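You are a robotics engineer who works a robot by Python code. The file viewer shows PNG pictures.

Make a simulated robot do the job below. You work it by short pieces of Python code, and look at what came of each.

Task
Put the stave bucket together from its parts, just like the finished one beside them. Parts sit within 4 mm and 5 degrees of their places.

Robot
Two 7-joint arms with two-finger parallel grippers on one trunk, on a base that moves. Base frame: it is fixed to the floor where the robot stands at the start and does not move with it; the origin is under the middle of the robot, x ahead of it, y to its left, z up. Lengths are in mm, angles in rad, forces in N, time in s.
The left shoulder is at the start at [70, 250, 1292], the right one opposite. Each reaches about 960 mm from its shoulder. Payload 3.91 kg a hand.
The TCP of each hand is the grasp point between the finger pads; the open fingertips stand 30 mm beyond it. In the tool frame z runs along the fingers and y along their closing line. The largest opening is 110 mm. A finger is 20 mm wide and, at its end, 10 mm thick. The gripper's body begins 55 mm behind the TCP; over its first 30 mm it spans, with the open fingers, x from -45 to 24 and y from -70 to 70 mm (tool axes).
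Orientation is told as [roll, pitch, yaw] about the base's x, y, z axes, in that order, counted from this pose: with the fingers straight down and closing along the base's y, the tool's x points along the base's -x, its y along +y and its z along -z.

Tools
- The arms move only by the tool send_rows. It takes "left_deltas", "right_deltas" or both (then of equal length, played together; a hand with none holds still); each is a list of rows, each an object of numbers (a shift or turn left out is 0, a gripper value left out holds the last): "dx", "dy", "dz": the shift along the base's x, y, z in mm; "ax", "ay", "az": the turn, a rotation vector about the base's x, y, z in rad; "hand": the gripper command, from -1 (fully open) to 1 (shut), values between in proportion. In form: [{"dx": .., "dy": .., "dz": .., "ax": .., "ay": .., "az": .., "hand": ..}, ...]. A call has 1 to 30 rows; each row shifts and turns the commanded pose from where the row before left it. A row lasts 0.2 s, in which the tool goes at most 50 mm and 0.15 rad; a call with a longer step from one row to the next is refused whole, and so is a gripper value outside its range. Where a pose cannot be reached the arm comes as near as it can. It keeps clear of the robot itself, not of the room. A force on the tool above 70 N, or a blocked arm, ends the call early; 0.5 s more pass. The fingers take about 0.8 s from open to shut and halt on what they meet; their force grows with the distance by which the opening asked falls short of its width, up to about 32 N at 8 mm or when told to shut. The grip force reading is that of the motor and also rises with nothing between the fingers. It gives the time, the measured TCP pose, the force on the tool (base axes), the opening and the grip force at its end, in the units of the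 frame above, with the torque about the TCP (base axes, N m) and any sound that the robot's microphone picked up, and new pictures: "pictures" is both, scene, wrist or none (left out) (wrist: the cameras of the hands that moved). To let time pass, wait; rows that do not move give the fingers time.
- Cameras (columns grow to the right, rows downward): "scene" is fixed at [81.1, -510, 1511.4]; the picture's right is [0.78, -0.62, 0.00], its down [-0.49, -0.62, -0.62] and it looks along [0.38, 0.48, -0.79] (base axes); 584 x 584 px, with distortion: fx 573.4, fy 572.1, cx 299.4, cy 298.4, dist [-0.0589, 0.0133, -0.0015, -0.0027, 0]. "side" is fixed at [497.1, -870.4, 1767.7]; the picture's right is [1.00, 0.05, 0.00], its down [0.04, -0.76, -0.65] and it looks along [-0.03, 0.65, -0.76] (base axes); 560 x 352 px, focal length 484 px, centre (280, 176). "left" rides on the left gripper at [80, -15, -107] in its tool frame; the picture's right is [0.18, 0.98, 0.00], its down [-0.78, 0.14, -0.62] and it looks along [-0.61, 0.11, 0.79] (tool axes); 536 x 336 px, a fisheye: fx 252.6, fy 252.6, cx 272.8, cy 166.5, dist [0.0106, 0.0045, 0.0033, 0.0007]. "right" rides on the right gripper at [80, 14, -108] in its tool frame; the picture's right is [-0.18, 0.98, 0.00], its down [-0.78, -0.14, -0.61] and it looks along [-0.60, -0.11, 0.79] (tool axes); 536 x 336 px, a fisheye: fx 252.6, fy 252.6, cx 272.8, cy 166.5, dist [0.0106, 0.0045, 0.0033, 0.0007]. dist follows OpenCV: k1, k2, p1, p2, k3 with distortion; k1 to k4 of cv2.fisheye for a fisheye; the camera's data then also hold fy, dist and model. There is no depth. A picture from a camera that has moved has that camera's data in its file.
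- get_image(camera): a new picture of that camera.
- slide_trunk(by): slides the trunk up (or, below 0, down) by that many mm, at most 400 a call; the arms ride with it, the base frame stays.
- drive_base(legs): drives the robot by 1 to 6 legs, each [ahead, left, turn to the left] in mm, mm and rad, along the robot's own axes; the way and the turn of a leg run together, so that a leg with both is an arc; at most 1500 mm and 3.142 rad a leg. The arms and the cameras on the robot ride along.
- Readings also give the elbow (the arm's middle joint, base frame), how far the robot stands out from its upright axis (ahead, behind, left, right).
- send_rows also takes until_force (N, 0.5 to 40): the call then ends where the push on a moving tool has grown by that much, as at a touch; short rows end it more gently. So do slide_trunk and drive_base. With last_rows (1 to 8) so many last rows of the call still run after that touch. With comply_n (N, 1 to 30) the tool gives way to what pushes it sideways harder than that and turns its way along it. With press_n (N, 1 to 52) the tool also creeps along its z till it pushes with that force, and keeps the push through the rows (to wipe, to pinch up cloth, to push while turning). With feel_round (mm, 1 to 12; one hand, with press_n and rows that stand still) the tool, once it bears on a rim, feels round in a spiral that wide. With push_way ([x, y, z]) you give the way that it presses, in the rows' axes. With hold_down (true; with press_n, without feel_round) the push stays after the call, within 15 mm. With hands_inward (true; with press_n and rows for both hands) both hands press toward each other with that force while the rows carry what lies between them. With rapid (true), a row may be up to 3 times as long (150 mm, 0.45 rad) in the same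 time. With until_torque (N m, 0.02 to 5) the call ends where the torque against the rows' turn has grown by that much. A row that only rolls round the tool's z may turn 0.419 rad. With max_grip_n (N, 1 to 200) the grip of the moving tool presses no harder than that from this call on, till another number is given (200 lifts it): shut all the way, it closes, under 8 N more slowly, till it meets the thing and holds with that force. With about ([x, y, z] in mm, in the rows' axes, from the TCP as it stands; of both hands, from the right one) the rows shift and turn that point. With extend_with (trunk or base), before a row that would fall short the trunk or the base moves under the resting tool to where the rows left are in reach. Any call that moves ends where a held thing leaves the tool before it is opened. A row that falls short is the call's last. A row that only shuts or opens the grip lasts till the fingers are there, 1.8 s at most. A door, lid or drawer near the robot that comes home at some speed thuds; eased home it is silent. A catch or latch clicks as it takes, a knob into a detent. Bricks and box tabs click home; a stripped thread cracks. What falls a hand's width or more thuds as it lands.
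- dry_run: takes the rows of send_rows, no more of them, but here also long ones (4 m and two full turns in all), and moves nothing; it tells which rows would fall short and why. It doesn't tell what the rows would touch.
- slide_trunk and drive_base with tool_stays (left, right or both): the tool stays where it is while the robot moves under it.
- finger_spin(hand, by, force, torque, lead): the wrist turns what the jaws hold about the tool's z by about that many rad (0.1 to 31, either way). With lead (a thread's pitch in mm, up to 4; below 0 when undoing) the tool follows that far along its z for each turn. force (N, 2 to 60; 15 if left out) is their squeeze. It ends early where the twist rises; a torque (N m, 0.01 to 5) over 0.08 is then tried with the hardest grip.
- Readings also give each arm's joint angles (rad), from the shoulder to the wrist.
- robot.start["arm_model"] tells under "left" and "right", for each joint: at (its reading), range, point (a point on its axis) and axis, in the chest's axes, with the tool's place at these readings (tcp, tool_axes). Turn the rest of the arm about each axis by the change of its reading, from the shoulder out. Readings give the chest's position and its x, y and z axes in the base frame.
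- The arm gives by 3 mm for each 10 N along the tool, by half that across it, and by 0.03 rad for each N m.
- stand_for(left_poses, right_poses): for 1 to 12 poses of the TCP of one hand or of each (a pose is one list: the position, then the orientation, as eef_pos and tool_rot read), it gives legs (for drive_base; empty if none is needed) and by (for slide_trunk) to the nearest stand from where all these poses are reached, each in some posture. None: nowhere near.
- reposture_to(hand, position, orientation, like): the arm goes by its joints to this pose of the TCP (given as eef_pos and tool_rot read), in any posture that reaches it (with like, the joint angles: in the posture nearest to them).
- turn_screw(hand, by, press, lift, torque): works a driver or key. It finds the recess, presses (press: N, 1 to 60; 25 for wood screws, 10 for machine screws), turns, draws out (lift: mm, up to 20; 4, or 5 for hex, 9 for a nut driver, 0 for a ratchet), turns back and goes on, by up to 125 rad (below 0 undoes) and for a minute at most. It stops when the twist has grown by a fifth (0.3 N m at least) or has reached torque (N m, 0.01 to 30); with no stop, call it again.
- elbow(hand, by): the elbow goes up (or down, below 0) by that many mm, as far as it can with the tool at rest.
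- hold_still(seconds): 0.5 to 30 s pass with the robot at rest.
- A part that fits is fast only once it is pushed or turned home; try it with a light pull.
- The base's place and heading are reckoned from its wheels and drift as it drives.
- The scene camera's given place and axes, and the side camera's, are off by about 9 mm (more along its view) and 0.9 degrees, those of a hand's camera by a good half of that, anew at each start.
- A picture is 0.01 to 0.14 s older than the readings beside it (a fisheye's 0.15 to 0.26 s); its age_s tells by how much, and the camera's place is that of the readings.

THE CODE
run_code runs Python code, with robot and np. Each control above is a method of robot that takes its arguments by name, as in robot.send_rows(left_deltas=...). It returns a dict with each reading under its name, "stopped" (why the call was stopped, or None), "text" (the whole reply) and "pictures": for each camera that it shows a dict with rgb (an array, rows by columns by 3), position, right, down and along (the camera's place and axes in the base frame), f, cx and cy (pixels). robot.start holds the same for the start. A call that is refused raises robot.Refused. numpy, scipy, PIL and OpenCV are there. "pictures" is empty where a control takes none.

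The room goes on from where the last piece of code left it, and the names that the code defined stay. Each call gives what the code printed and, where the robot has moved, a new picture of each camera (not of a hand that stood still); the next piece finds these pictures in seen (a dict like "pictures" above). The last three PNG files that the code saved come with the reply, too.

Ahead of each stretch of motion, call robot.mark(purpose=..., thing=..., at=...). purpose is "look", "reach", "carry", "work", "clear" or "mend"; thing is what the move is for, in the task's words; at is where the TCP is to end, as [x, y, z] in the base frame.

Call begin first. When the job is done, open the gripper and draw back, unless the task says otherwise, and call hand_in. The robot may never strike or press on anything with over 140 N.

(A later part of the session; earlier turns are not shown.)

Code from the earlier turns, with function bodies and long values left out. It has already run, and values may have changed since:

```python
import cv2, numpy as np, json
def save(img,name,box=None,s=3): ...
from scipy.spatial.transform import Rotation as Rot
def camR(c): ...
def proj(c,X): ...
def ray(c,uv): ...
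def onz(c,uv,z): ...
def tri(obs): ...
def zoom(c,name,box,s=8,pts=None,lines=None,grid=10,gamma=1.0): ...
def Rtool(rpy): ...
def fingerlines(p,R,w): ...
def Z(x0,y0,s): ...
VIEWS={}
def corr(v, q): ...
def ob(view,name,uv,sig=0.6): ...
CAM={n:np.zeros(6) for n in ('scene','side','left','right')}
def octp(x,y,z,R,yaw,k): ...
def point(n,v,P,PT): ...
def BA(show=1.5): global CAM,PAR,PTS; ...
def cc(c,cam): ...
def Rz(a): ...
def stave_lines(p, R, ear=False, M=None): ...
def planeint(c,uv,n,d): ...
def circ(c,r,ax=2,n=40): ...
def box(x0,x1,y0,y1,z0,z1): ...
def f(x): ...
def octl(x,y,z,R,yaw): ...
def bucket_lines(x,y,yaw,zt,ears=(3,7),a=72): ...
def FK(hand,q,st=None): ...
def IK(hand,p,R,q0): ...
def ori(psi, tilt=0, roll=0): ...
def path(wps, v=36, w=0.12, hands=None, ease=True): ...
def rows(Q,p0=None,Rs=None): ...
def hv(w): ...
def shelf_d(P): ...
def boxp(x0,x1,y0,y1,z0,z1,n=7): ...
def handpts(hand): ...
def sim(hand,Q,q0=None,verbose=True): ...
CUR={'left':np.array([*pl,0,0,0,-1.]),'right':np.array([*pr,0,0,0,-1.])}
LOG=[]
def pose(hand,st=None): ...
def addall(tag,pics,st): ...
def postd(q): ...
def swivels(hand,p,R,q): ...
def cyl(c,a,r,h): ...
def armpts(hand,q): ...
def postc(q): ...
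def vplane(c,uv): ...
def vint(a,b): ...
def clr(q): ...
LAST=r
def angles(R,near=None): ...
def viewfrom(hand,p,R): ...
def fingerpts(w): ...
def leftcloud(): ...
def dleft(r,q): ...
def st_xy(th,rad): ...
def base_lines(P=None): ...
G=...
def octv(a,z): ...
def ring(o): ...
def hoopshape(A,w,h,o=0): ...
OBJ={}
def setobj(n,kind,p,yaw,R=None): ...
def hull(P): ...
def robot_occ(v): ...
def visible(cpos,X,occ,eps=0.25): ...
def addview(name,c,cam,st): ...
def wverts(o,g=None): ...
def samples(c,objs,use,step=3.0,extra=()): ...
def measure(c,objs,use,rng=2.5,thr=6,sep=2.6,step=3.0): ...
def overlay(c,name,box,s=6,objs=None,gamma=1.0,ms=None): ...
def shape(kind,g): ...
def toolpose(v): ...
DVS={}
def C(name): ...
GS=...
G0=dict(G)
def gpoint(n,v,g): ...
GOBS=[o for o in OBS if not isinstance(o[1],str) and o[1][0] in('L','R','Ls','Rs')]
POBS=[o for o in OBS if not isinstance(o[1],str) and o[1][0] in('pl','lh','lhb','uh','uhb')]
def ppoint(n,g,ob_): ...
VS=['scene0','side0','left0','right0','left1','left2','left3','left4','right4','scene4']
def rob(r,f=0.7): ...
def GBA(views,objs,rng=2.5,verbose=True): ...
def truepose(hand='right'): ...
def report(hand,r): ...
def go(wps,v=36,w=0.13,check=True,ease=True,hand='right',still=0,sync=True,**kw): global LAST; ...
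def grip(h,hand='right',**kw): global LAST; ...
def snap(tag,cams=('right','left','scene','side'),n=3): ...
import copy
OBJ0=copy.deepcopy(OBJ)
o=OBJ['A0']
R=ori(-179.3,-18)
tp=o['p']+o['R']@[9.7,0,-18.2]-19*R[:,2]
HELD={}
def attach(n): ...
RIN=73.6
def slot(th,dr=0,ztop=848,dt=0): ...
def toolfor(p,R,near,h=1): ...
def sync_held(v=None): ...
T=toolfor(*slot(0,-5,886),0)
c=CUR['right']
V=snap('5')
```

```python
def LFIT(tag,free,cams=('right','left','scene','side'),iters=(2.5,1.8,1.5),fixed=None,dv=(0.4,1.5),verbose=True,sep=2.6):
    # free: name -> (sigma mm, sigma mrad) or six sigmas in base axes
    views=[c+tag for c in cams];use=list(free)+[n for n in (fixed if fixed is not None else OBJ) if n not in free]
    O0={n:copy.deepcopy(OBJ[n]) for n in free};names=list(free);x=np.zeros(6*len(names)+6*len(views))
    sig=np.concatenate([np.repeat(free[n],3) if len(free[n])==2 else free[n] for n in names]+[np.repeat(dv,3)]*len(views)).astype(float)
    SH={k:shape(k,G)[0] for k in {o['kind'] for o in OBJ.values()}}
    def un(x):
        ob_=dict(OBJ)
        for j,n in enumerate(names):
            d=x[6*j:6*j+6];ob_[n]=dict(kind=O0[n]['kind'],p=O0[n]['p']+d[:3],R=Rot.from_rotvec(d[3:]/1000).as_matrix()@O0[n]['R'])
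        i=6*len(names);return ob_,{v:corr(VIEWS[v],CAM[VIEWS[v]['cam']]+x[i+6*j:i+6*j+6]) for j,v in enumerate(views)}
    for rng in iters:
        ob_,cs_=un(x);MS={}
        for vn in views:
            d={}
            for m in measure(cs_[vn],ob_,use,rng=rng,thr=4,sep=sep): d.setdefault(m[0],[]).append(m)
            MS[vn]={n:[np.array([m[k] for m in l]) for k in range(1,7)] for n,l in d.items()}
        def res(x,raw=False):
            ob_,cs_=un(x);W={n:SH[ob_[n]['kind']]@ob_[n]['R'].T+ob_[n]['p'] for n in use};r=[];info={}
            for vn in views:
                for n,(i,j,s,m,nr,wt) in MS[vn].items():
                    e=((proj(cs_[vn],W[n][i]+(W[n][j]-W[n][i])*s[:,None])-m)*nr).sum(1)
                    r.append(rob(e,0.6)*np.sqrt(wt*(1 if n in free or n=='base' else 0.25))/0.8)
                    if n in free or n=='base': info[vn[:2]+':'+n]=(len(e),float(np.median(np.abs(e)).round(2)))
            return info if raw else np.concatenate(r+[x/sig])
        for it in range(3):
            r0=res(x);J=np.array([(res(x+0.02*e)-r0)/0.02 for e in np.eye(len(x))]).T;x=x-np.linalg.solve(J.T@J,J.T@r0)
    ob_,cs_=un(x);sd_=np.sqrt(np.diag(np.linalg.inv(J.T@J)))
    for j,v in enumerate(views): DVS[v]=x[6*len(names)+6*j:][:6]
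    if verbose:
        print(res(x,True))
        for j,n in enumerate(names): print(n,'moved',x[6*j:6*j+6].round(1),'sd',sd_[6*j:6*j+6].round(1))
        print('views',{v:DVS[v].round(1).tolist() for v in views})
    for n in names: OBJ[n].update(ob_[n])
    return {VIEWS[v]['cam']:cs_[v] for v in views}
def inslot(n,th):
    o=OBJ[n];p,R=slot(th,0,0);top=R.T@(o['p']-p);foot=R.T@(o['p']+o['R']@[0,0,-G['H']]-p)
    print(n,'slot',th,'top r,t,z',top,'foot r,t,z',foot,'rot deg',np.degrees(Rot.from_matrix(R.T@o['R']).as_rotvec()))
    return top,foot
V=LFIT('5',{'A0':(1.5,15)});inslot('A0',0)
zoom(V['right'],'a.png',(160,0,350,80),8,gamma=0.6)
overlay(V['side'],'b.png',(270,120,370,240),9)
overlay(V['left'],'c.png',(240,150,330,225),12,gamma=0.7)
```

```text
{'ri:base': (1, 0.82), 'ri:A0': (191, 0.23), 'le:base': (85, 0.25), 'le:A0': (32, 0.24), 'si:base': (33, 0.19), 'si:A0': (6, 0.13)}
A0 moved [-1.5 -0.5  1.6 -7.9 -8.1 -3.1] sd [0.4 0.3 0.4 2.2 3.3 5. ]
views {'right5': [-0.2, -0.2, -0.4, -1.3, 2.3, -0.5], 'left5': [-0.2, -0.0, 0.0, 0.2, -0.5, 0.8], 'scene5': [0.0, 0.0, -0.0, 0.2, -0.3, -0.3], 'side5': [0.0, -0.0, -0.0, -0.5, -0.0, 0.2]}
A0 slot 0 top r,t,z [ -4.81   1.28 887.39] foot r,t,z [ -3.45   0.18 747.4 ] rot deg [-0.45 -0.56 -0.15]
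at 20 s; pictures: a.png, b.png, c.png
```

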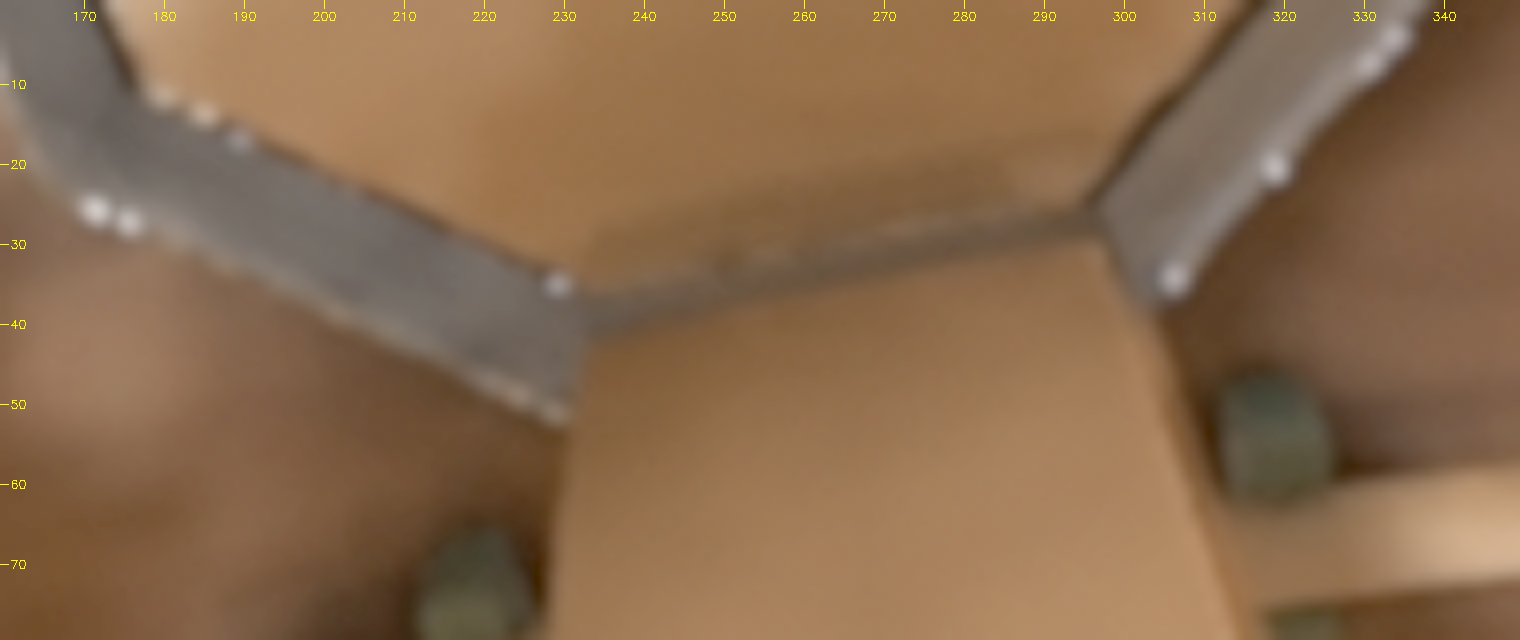

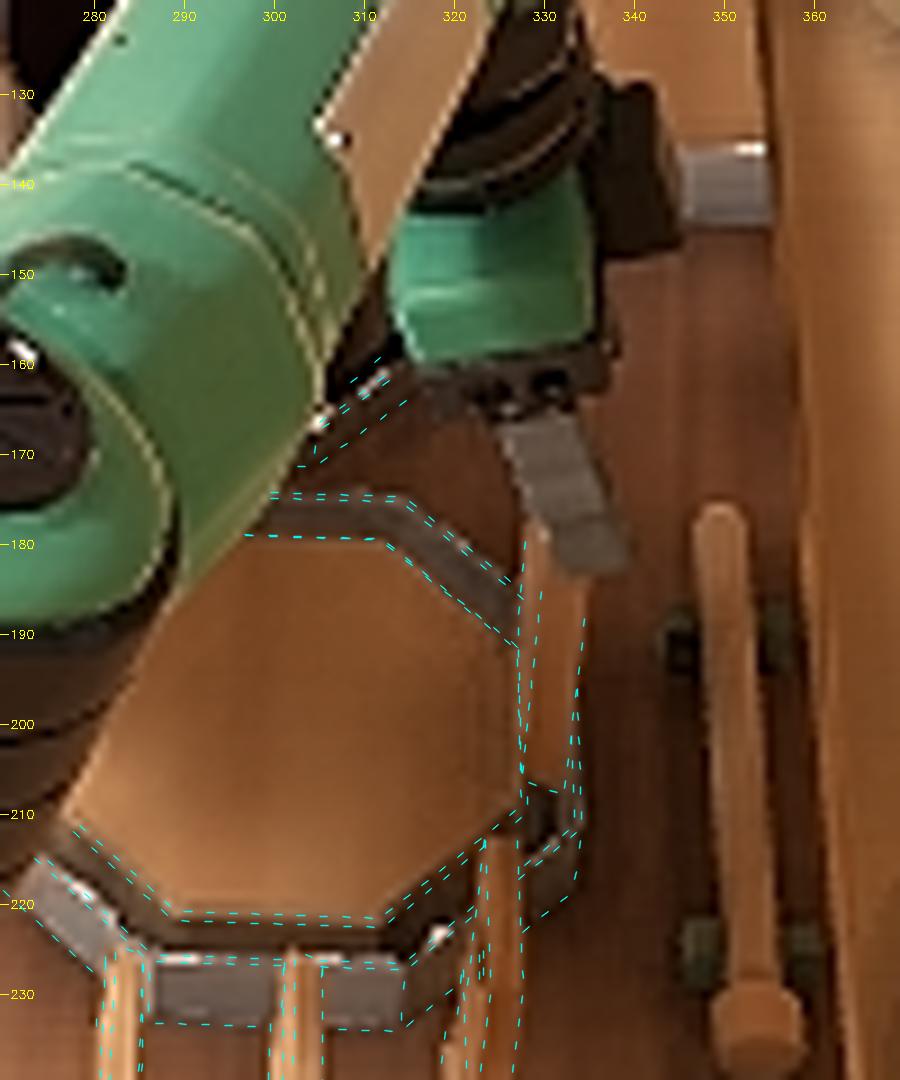

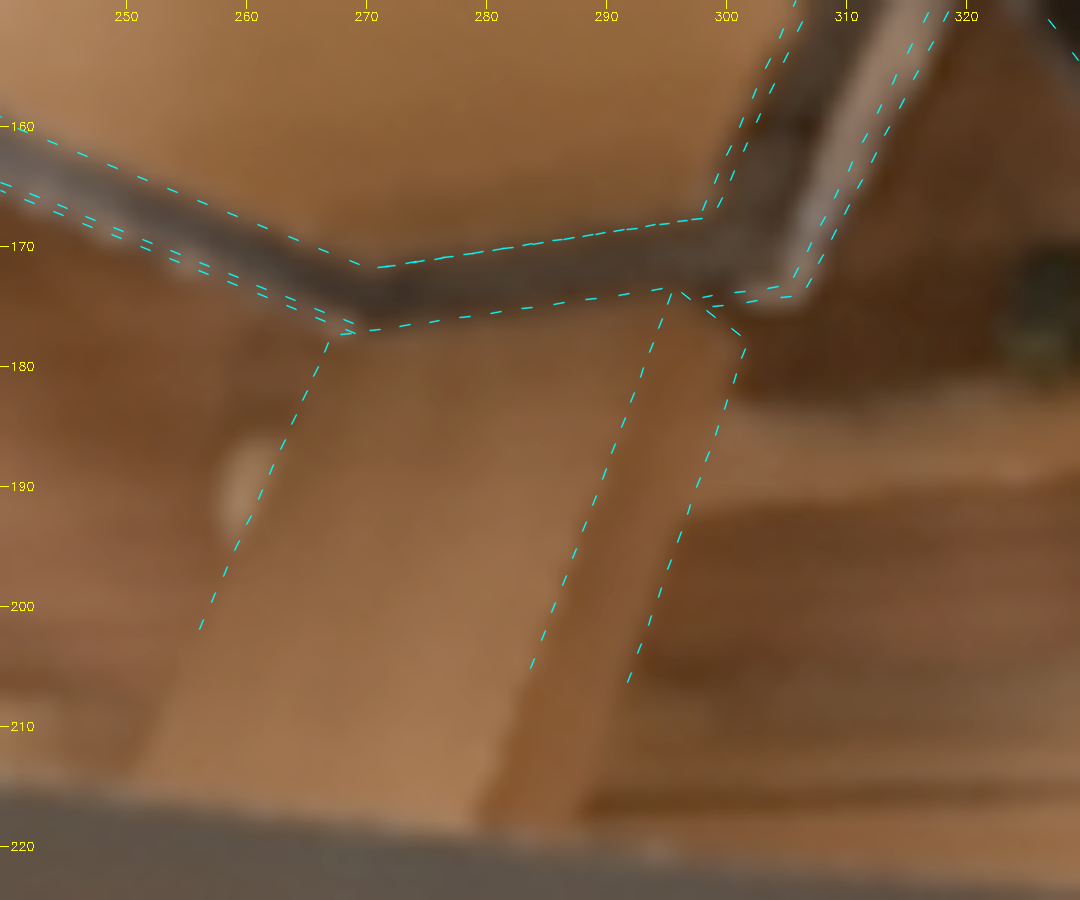

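```python
_samples=samples
def samples(c,objs,use,step=3.0,extra=()):
    S_,u,t=_samples(c,objs,use,step,extra);keep=[]
    for s in S_:
        k=True
        if s[0]=='base' and 32<=s[1]<40:
            n=np.cross(s[5],[0,0,1.]);n/=np.linalg.norm(n);d=c['position']-s[4]
            if d@n<0 and d@(n+[0,0,1.])>0.05*np.linalg.norm(d): k=False
        keep.append(k)
    idx=np.where(keep)[0];return [S_[i] for i in idx],u[idx],t[idx]
V=LFIT('5',{'A0':(1.0,10)},iters=(2,1.5));inslot('A0',0)
attach('A0');print(HELD)
r=go([toolfor(*slot(0,-0.3,880),0),toolfor(*slot(0,-0.3,868),0),toolfor(*slot(0,-0.1,842),0)],v=5,until_force=5)
print(r['text'].split('\n')[-1]);sync_held();inslot('A0',0)
V=snap('6');overlay(V['right'],'a.png',(160,0,400,190),6,gamma=0.7);overlay(V['left'],'b.png',(200,60,380,230),7,gamma=0.7)
```

```text
{'ri:base': (46, 0.6), 'ri:A0': (191, 0.21), 'le:base': (95, 0.25), 'le:A0': (30, 0.21), 'si:base': (22, 0.24), 'si:A0': (6, 0.11)}
A0 moved [ 0.   0.   0.5  0.  -1.2 -0.5] sd [0.3 0.3 0.4 2.1 3.2 4.7]
views {'right5': [-0.2, 0.1, -0.6, -0.3, 2.6, -1.2], 'left5': [-0.2, -0.0, -0.1, 0.4, -0.4, 1.0], 'scene5': [0.0, 0.0, -0.0, 0.2, -0.3, -0.3], 'side5': [0.0, -0.0, -0.0, -0.4, -0.1, -0.0]}
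A0 slot 0 top r,t,z [ -4.77   1.28 887.88] foot r,t,z [ -3.24   0.18 747.89] rot deg [-0.45 -0.63 -0.18]
{'n': 'A0', 'p': array([ 4.84, -0.52, -4.08]), 'R': array([[-0.95,  0.  , -0.3 ],
       [-0.  ,  1.  ,  0.01],
       [ 0.3 ,  0.01, -0.95]])}
n 11 err 0.0001 shelf hand 16 wrist 41 post 421 elbow [ 420. -401. 1170.] q [ 1.25  0.44 -1.86  1.62 -2.23  1.1  -1.72] j7 -1.72 -1.7
right stop stopped in row 11 (right hand): the force on the tool changed by as much as was asked; the commanded pose now lies on the row's line, as far along as the tool got t 23.3 pos [588.92 -79.34 844.26] err [ 0.03 -0.47  4.68] rerr [-1. -3. -2.] F [0.5, -0.5, -0.5] T [0.0, -0.02, -0.02] w 66.6 gf 31.3 elbow [420.2, -402.3, 1171.3] q [1.258, 0.443, -1.861, 1.635, -2.236, 1.114, -1.707]
   >> stopped in row 11 (right hand): the force on the tool changed by as much as was asked; the commanded pose now lies on the row's line, as far along as the tool got
stopped in row 11 (right hand): the force on the tool changed by as much as was asked; the commanded pose now lies on the row's line, as far along as the tool got
A0 slot 0 top r,t,z [ -0.06  -0.45 846.67] foot r,t,z [  0.37  -0.56 706.67] rot deg [-0.05 -0.18 -0.13]
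at 23 s; pictures: scene, right, side, a.png, b.png
```

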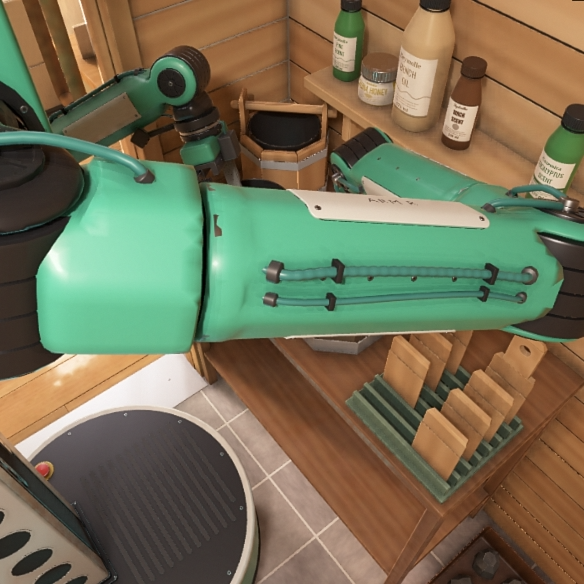

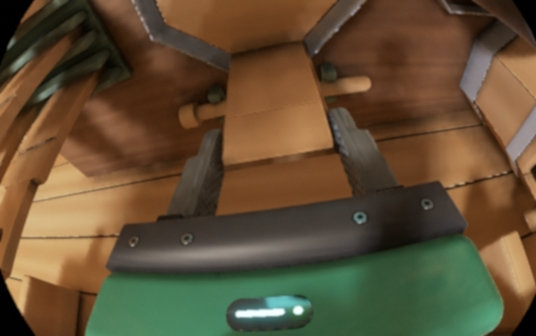

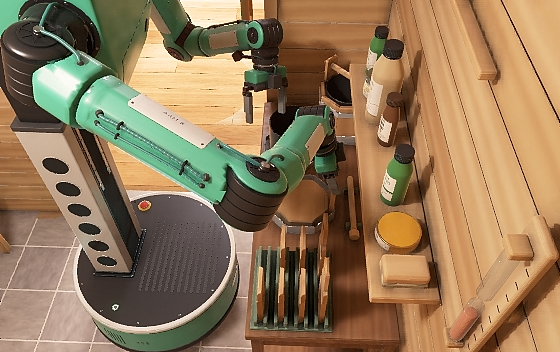

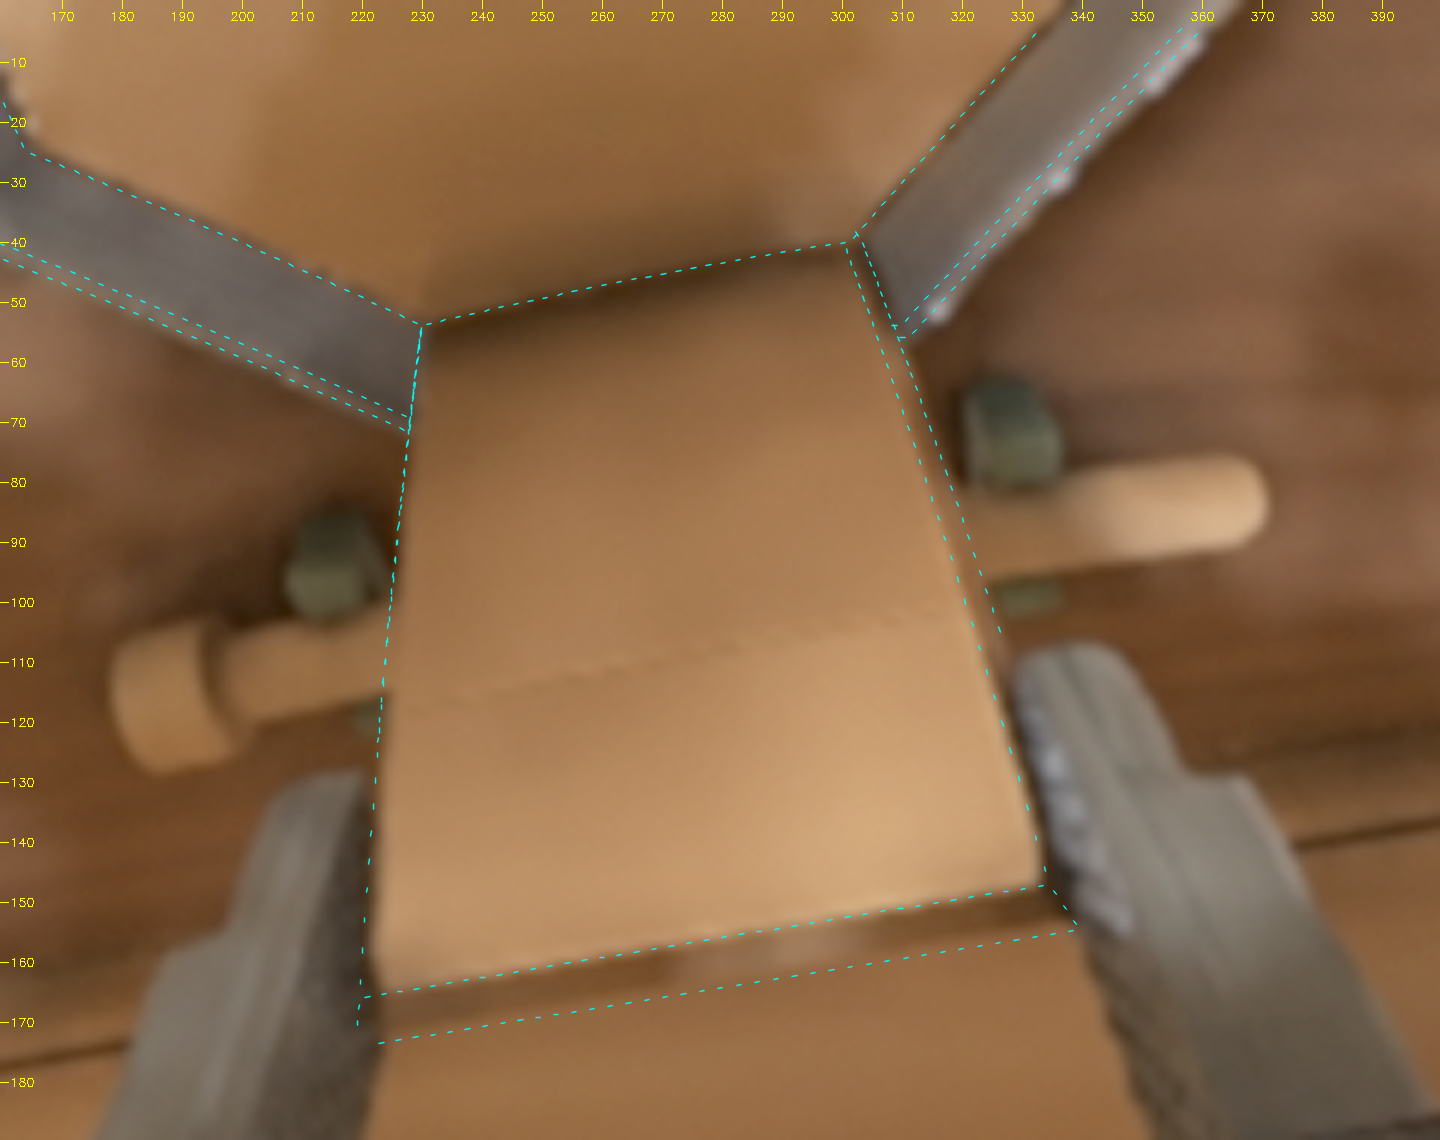

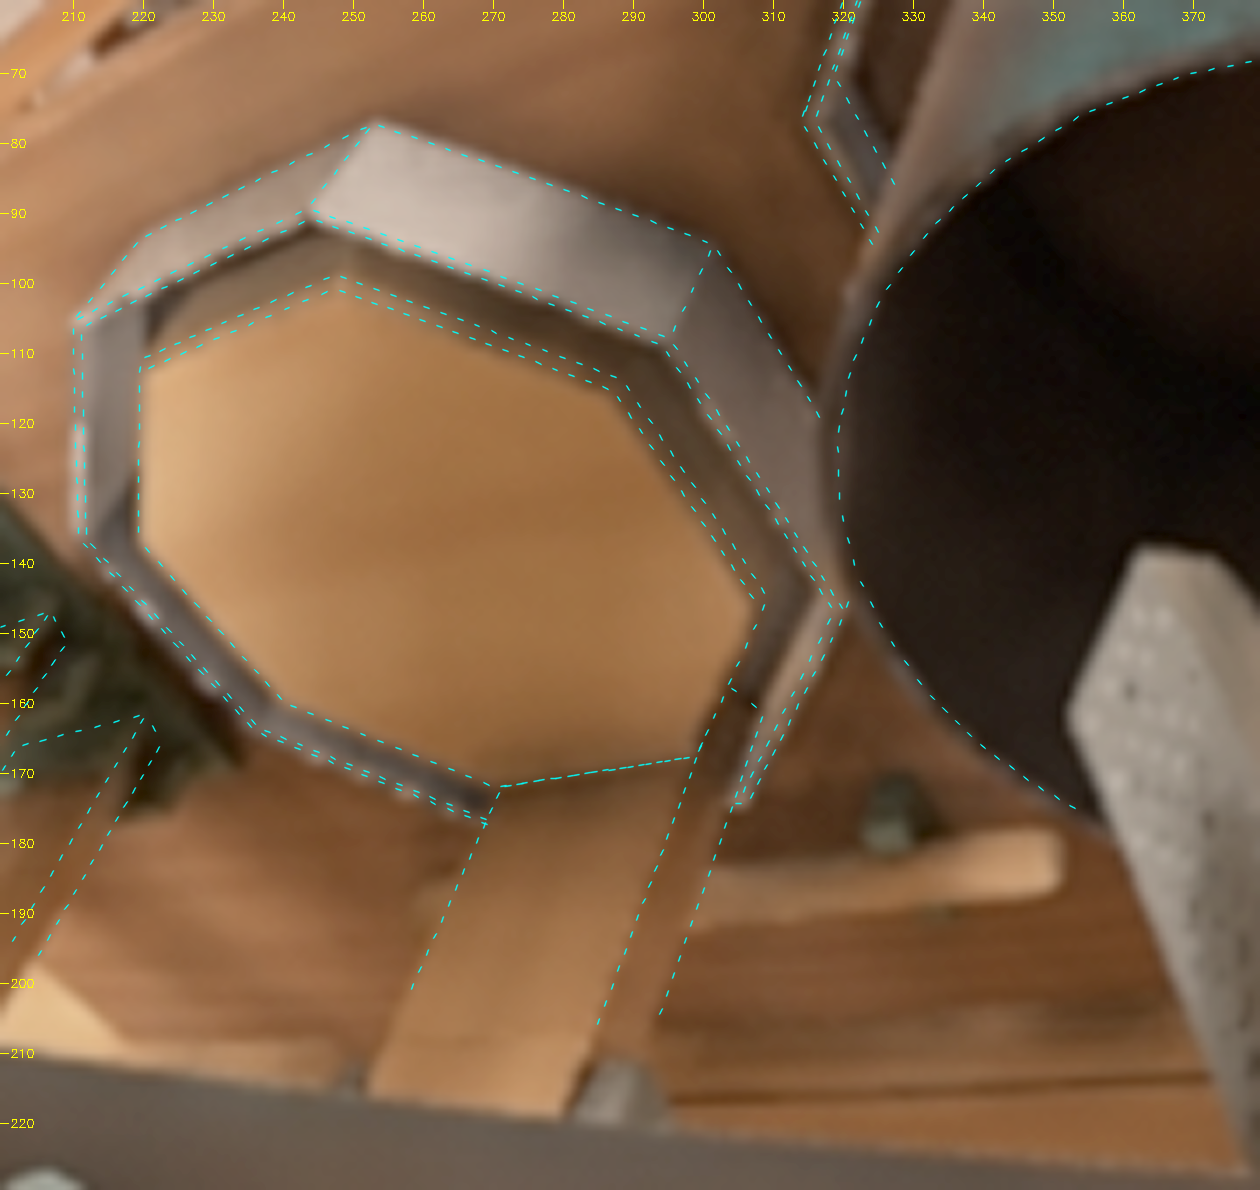

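```python
def report(hand,r):
    p,R=truepose(hand);c=CUR[hand]
    print(hand,'stop',(r['stopped'] or '')[:60],'t',r['clock'],'pos',p,'err',p-c[:3],'rerr',(Rot.from_matrix(R@ori(*c[3:6]).T).as_rotvec()*1000).round(),'F',r[hand+'_force'],'T',r[hand+'_wrist_torque'],'w',r[hand+'_gripper_width'],'gf',r[hand+'_gripper_force'],'elbow',r[hand+'_elbow'],'q',r[hand+'_joint angles'])
    for l in r['text'].split('\n'):
        if any(k in l for k in('leant','sound','heard','short','thud','click')): print('   >>',l)
def here():
    p,R=truepose();return np.array([*p,*angles(R,CUR['right'][3]),CUR['right'][6]])
def thickgrasp(n,tilt,psi=-90):
    o=OBJ[n];yaw=np.degrees(np.arctan2(-o['R'][1,0],-o['R'][0,0]));R=ori(psi+yaw,tilt)
    if o['kind']=='stave': c=o['p']+o['R']@[G['t2']/2,0,-15]
    else: c=o['p']+o['R']@[G['e0']+G['et']/2,0,G['eh']-24]
    return np.array([*(c-(17 if o['kind']=='stave' else 10)*R[:,2]),psi+yaw,tilt,0,hv(32)])
def up(a,dz,h=None):
    a=np.array(a,float);a[2]+=dz
    if h is not None: a[6]=h
    return a
V=LFIT('6',{'A0':(0.7,6)},iters=(2,1.5));inslot('A0',0)
robot.mark(purpose='clear',thing='first stave',at=(here()[:3]+[-15,0,45]).tolist())
grip(hv(82))
g=thickgrasp('B0',-12);print(g);c=here()
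robot.mark(purpose='reach',thing='second stave',at=g[:3].tolist())
go([[c[0]-16,c[1],c[2]+45,*c[3:6],hv(82)],[520,-170,915,-25,-15,0,hv(50)],[435,-340,915,-80,-12,0,hv(32)],up(g,42)],still=1)
V=snap('7');V=LFIT('7',{'A0':(0.7,6),'B0':(0.7,3)},iters=(2,1.5));inslot('A0',0)
overlay(V['right'],'a.png',(120,0,440,230),4,gamma=0.7);overlay(V['scene'],'b.png',(270,180,470,380),6)
```

```text
{'ri:base': (68, 0.4), 'ri:A0': (166, 0.26), 'le:base': (91, 0.23), 'le:A0': (32, 0.16), 'si:base': (20, 0.28), 'si:A0': (5, 0.12)}
A0 moved [ 0.3 -0.5  0.5  0.2  4.8 -0.9] sd [0.3 0.2 0.3 2.2 4.3 4.2]
views {'right6': [-0.4, 0.5, -0.8, 1.9, 3.9, -1.8], 'left6': [-0.1, 0.0, 0.2, 0.3, -0.6, 0.9], 'scene6': [0.0, -0.0, -0.0, 0.2, -0.3, -0.2], 'side6': [0.0, -0.0, -0.0, -0.1, -0.1, -0.0]}
A0 slot 0 top r,t,z [  0.25  -0.99 847.13] foot r,t,z [  0.01  -1.08 707.13] rot deg [-0.04  0.1  -0.18]
right stop  t 23.9 pos [587.28 -77.48 845.22] err [-1.61  1.39  5.65] rerr [ 4.  6. -5.] F [0.6, -0.5, 0.4] T [0.0, 0.03, 0.0] w 81.5 gf 0.1 elbow [420.2, -402.3, 1171.3] q [1.258, 0.443, -1.857, 1.634, -2.225, 1.11, -1.714]
[ 425.48 -381.9   849.85  -89.64  -12.      0.      0.42]
n 16 err 0.0000 shelf hand 26 wrist 42 post 423 elbow [ 220. -614. 1224.] q [ 1.17  1.2  -1.74  2.08 -2.11  1.36 -0.56] j7 -1.71 -0.56
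right stop  t 27.4 pos [ 425.79 -384.07  888.56] err [ 0.31 -2.18 -3.29] rerr [-4.  5.  6.] F [-0.1, 0.0, 0.0] T [0.02, -0.05, 0.04] w 32.7 gf 0.1 elbow [221.6, -615.0, 1219.3] q [1.152, 1.196, -1.723, 2.073, -2.11, 1.363, -0.574]
{'ri:B0': (94, 0.39), 'le:base': (90, 0.28), 'le:A0': (31, 0.35), 'sc:base': (30, 0.26), 'sc:A0': (47, 0.2), 'si:base': (23, 0.21), 'si:A0': (12, 0.19), 'si:B0': (22, 0.36)}
A0 moved [-0.7  0.2 -0.4  1.2  1.4 -1.8] sd [0.4 0.4 0.6 4.9 4.8 5.2]
B0 moved [-0.5 -0.4  0.1 -0.3  1.1 -3.4] sd [0.3 0.6 0.7 3.  2.1 2.5]
views {'right7': [0.1, 0.1, 0.2, 0.2, -0.6, -0.3], 'left7': [-0.3, -0.0, 0.0, 0.4, -0.1, 1.1], 'scene7': [0.0, -0.0, -0.0, -0.4, -0.5, 0.4], 'side7': [-0.0, -0.0, -0.0, -0.1, -0.1, -0.6]}
A0 slot 0 top r,t,z [ -0.47  -0.79 846.7 ] foot r,t,z [ -0.91  -0.71 706.7 ] rot deg [ 0.03  0.18 -0.28]
at 27 s; pictures: scene, right, side, a.png, b.png
```

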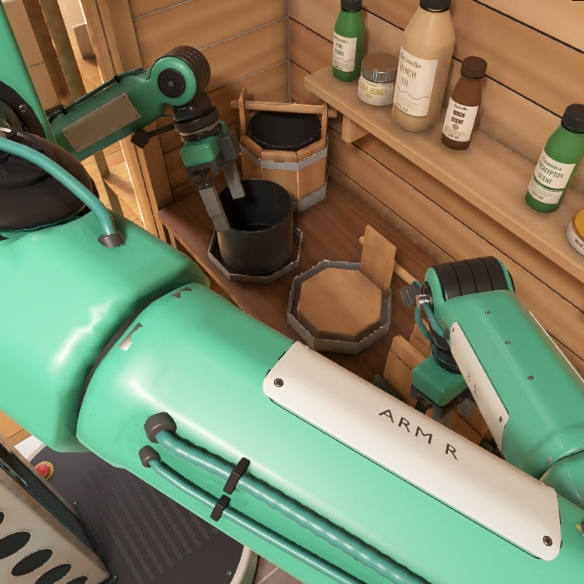

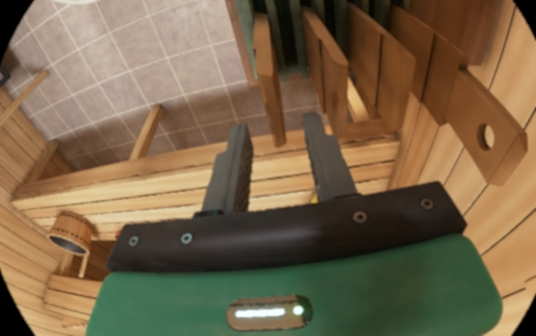

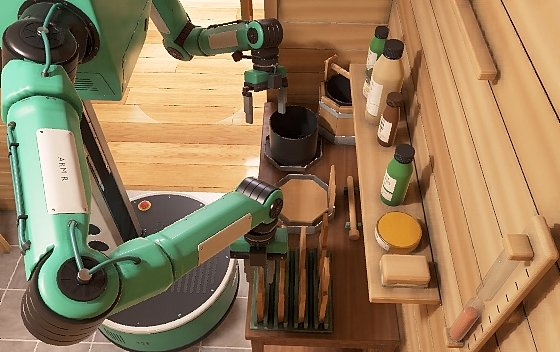

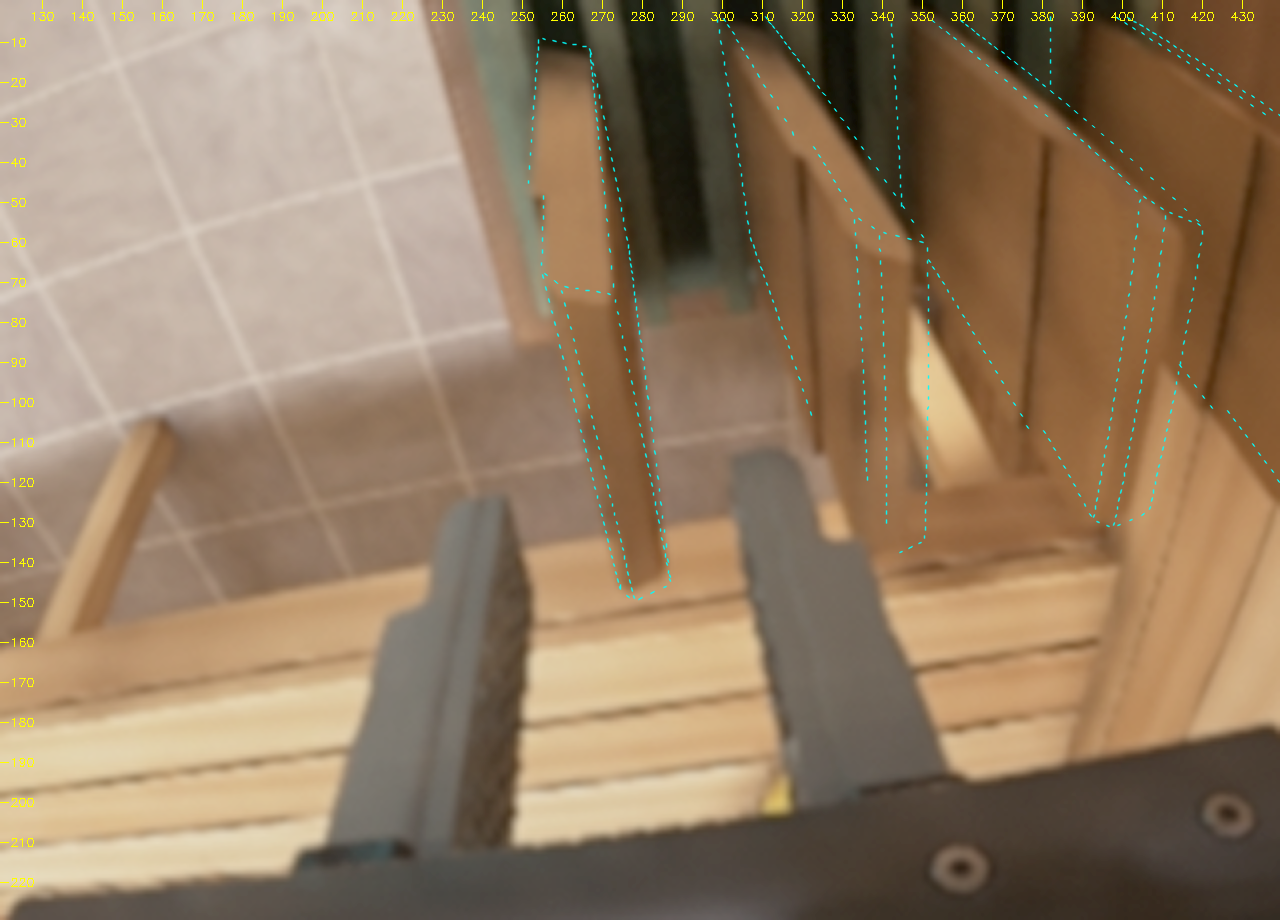

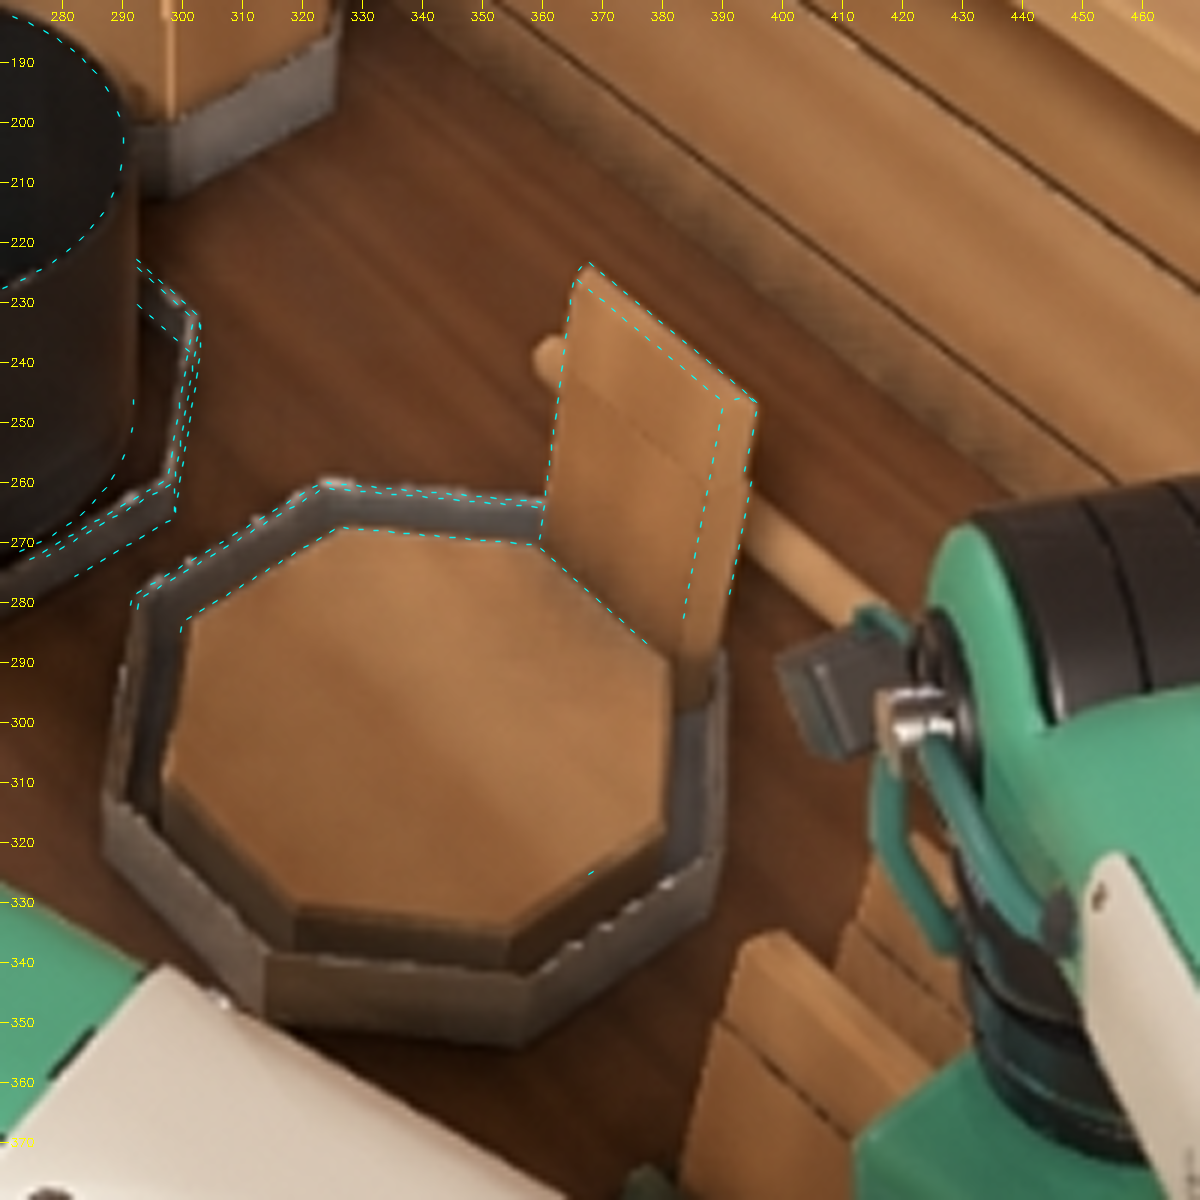

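```python
print(LAST['right_eef_pos'],LAST['right_tool_rot'],LAST['chest position'],VIEWS['right7']['age_s'],truepose()[0],FK('right',LAST['right_joint angles'])[0])
for k in range(2):
    r=robot.hold_still(seconds=0.5);LAST=r
    print(r['right_eef_pos'],r['right_tool_rot'],r['chest position'],truepose()[0],angles(truepose()[1]),r['right_joint angles'],FK('right',LAST['right_joint angles'])[0])
V=snap('8')
print(np.abs(VIEWS['right8']['rgb'].astype(float)-VIEWS['right7']['rgb']).mean())
overlay(V['right'],'a.png',(220,0,536,230),4,gamma=0.7)
for r in LOG: print(r['clock'],r['right_eef_pos'],r['chest position'],r['robot x, y, heading'],r['trunk travel left (down, up)'])
```

```text
[426.0, -384.1, 890.4] [-0.006, -0.213, -1.557] [1.6, -0.8, 1293.8] 0.168 [ 425.79 -384.07  888.56] [ 425.13 -384.67  890.15]
[426.1, -383.6, 890.8] [-0.004, -0.213, -1.554] [1.6, -0.7, 1293.8] [ 426.27 -383.42  889.53] [-89.05 -12.19   0.22] [1.154, 1.194, -1.724, 2.075, -2.112, 1.365, -0.574] [ 425.4  -383.65  890.83]
[426.3, -384.0, 889.7] [-0.004, -0.213, -1.554] [1.6, -0.7, 1293.8] [ 426.44 -383.32  889.62] [-89.03 -12.18   0.2 ] [1.154, 1.194, -1.724, 2.075, -2.112, 1.365, -0.574] [ 425.44 -383.6   890.83]
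6.243046301231936
1.1 [413.2, -421.0, 1054.5] [1.4, -1.8, 1291.6] [-1.5, -2.5, 0.001] [-726.0, 214.0]
7.1 [440.2, -275.4, 894.6] [2.0, -0.1, 1290.9] [-1.6, -2.5, 0.001] [-726.0, 214.0]
13.5 [426.3, -277.2, 849.0] [1.6, -0.0, 1291.7] [-1.6, -2.5, 0.001] [-726.0, 214.0]
14.6 [426.1, -277.4, 849.1] [1.7, -0.0, 1291.7] [-1.6, -2.5, 0.001] [-726.0, 214.0]
20.5 [583.8, -79.6, 887.2] [2.0, 0.3, 1292.1] [-1.6, -2.5, 0.001] [-726.0, 214.0]
23.3 [589.2, -80.2, 844.3] [1.9, 0.4, 1292.0] [-1.6, -2.5, 0.001] [-726.0, 214.0]
23.9 [588.7, -80.7, 844.6] [2.0, 0.4, 1292.1] [-1.6, -2.5, 0.001] [-726.0, 214.0]
27.4 [426.0, -384.1, 890.4] [1.6, -0.8, 1293.8] [-1.6, -2.5, 0.001] [-726.0, 214.0]
at 28 s; pictures: scene, side, a.png
```

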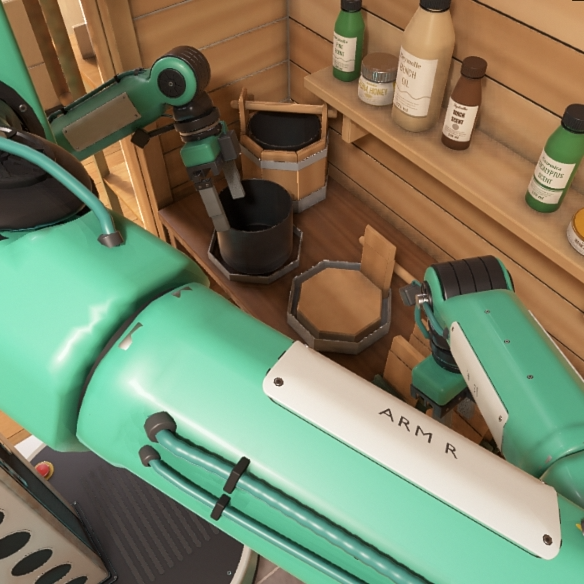

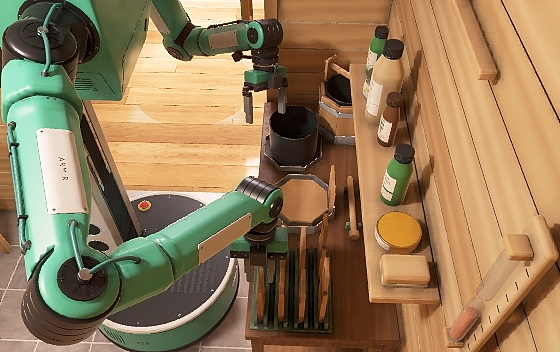

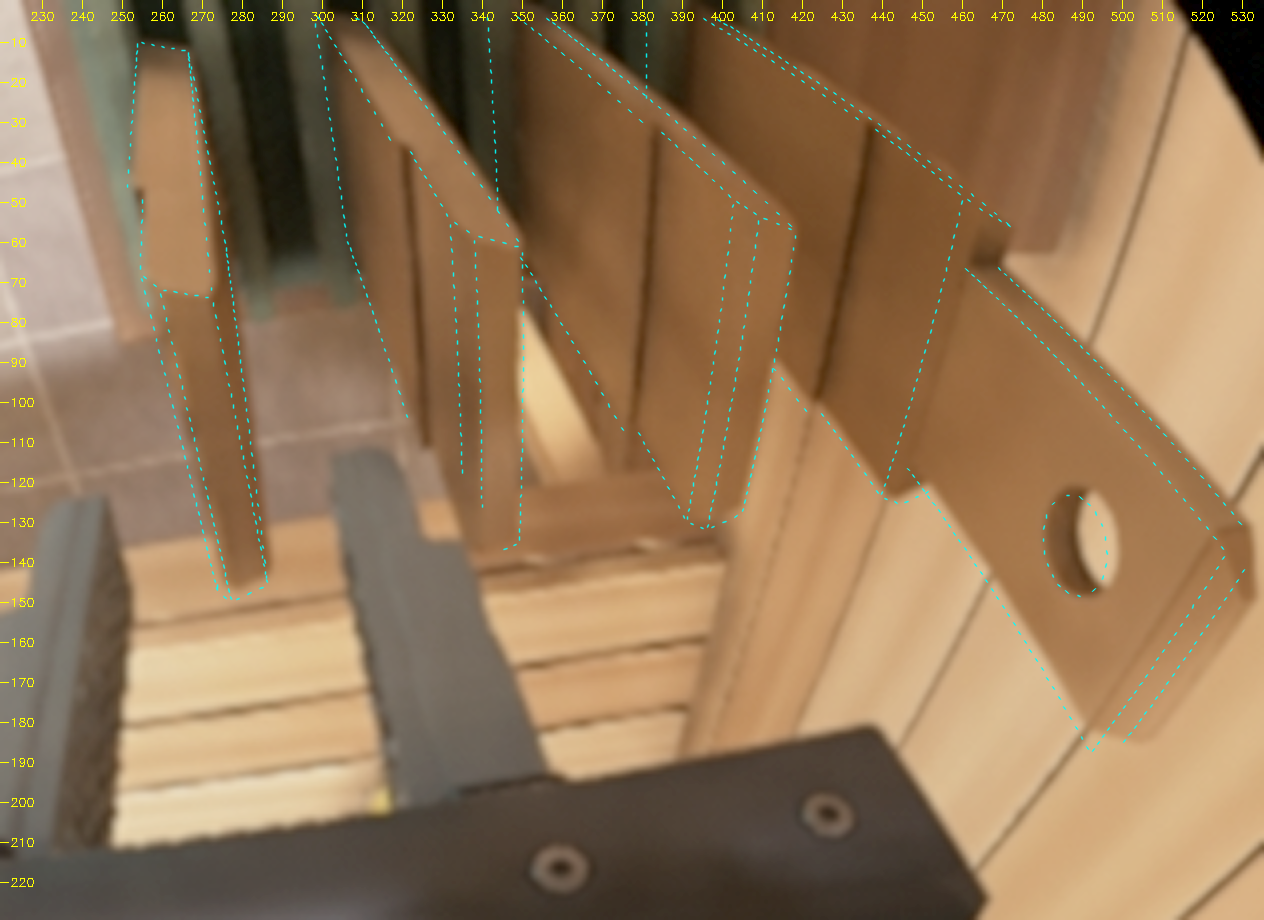

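```python
def settle(t=0.5):
    global LAST
    LAST=robot.hold_still(seconds=t);return LAST
_snap=snap
def snap(tag,cams=('right','left','scene','side'),n=3,wait=True):
    if wait: settle()
    return _snap(tag,cams,n)
_shape2=shape
def shape(kind,g):
    if kind!='ear': return _shape2(kind,g)
    V,E,Cx=_shape2(kind,g);V=V.copy();V[21:23,2]-=g['dc']
    V=np.vstack([V,[(g['e0']+g['et']-(g['t2']-g['t3']),s*g['ew']/2,g['eh']) for s in(1,-1)]])
    E=E+[(48,49),(21,48),(22,49),(17,48),(18,49)];Cx=Cx[:2]+[Cx[2]+[48,49]]
    return V,E,Cx
G.update(e0=0,et=9.7,eh=70,hole=45)
OBJ['B0']=copy.deepcopy(OBJ0['B0'])
V=LFIT('8',{n:(0.7,2) for n in('B0','B1','B2','B3')},iters=(2,1.5))
overlay(V['right'],'a.png',(420,20,536,200),7,gamma=0.7)
g=thickgrasp('B0',-12);print(g)
go([g],v=20,still=1);grip(1);settle();attach('B0');HELD['p'][1]=np.sign(HELD['p'][1])*G['t2']/2;print(HELD)
```

```text
{'ri:B0': (99, 0.25), 'ri:B1': (96, 0.38), 'ri:B2': (79, 0.3), 'ri:B3': (78, 0.23), 'le:base': (88, 0.25), 'sc:base': (30, 0.26), 'si:base': (22, 0.2), 'si:B0': (22, 0.16), 'si:B1': (36, 0.16), 'si:B2': (26, 0.15), 'si:B3': (34, 0.36)}
B0 moved [ 0.5 -0.3 -0.  -0.2  0.6  0.2] sd [0.3 0.5 0.6 1.9 1.6 1.8]
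B1 moved [-0.   1.2 -0.7  0.5 -0.5 -0.2] sd [0.3 0.5 0.6 2.  1.7 1.9]
B2 moved [ 0.2  0.9 -0.4  0.9 -0.4 -0.5] sd [0.3 0.4 0.5 1.9 1.8 1.9]
B3 moved [-0.  -0.4  0.3  0.4 -1.   0.1] sd [0.4 0.4 0.4 1.9 1.8 2. ]
views {'right8': [0.1, 0.5, 0.1, 1.8, 0.4, -0.0], 'left8': [-0.2, 0.0, 0.0, 0.7, -0.5, 1.0], 'scene8': [0.0, -0.0, -0.0, -0.4, -0.4, 0.4], 'side8': [0.1, 0.0, -0.1, 0.0, -0.2, 0.0]}
[ 425.93 -382.16  849.83  -89.63  -12.      0.      0.42]
n 4 err 0.0000 shelf hand 145 wrist 150 post 686 elbow [ 230. -607. 1207.] q [ 1.09  1.15 -1.75  2.01 -2.17  1.29 -0.55] j7 -0.58 -0.55
right stop  t 29.3 pos [ 427.26 -382.06  851.05] err [1.33 0.09 1.21] rerr [ 3.  5. -1.] F [0.8, 0.0, 0.0] T [0.01, 0.01, -0.02] w 32.7 gf 0.1 elbow [227.1, -609.8, 1204.5] q [1.089, 1.155, -1.742, 2.009, -2.162, 1.297, -0.553]
right stop  t 30.1 pos [ 426.81 -382.16  851.28] err [ 0.88 -0.    1.45] rerr [ 1.  0. -6.] F [-0.4, -0.4, -0.1] T [-0.01, 0.02, -0.02] w 9.0 gf 31.8 elbow [227.1, -609.8, 1204.5] q [1.089, 1.155, -1.74, 2.011, -2.166, 1.299, -0.545]
{'n': 'B0', 'p': array([-2.76,  4.87,  3.84]), 'R': array([[-0.01, -0.98, -0.21],
       [-1.  ,  0.01,  0.  ],
       [ 0.  ,  0.21, -0.98]])}
at 31 s; pictures: scene, right, side, a.png
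```

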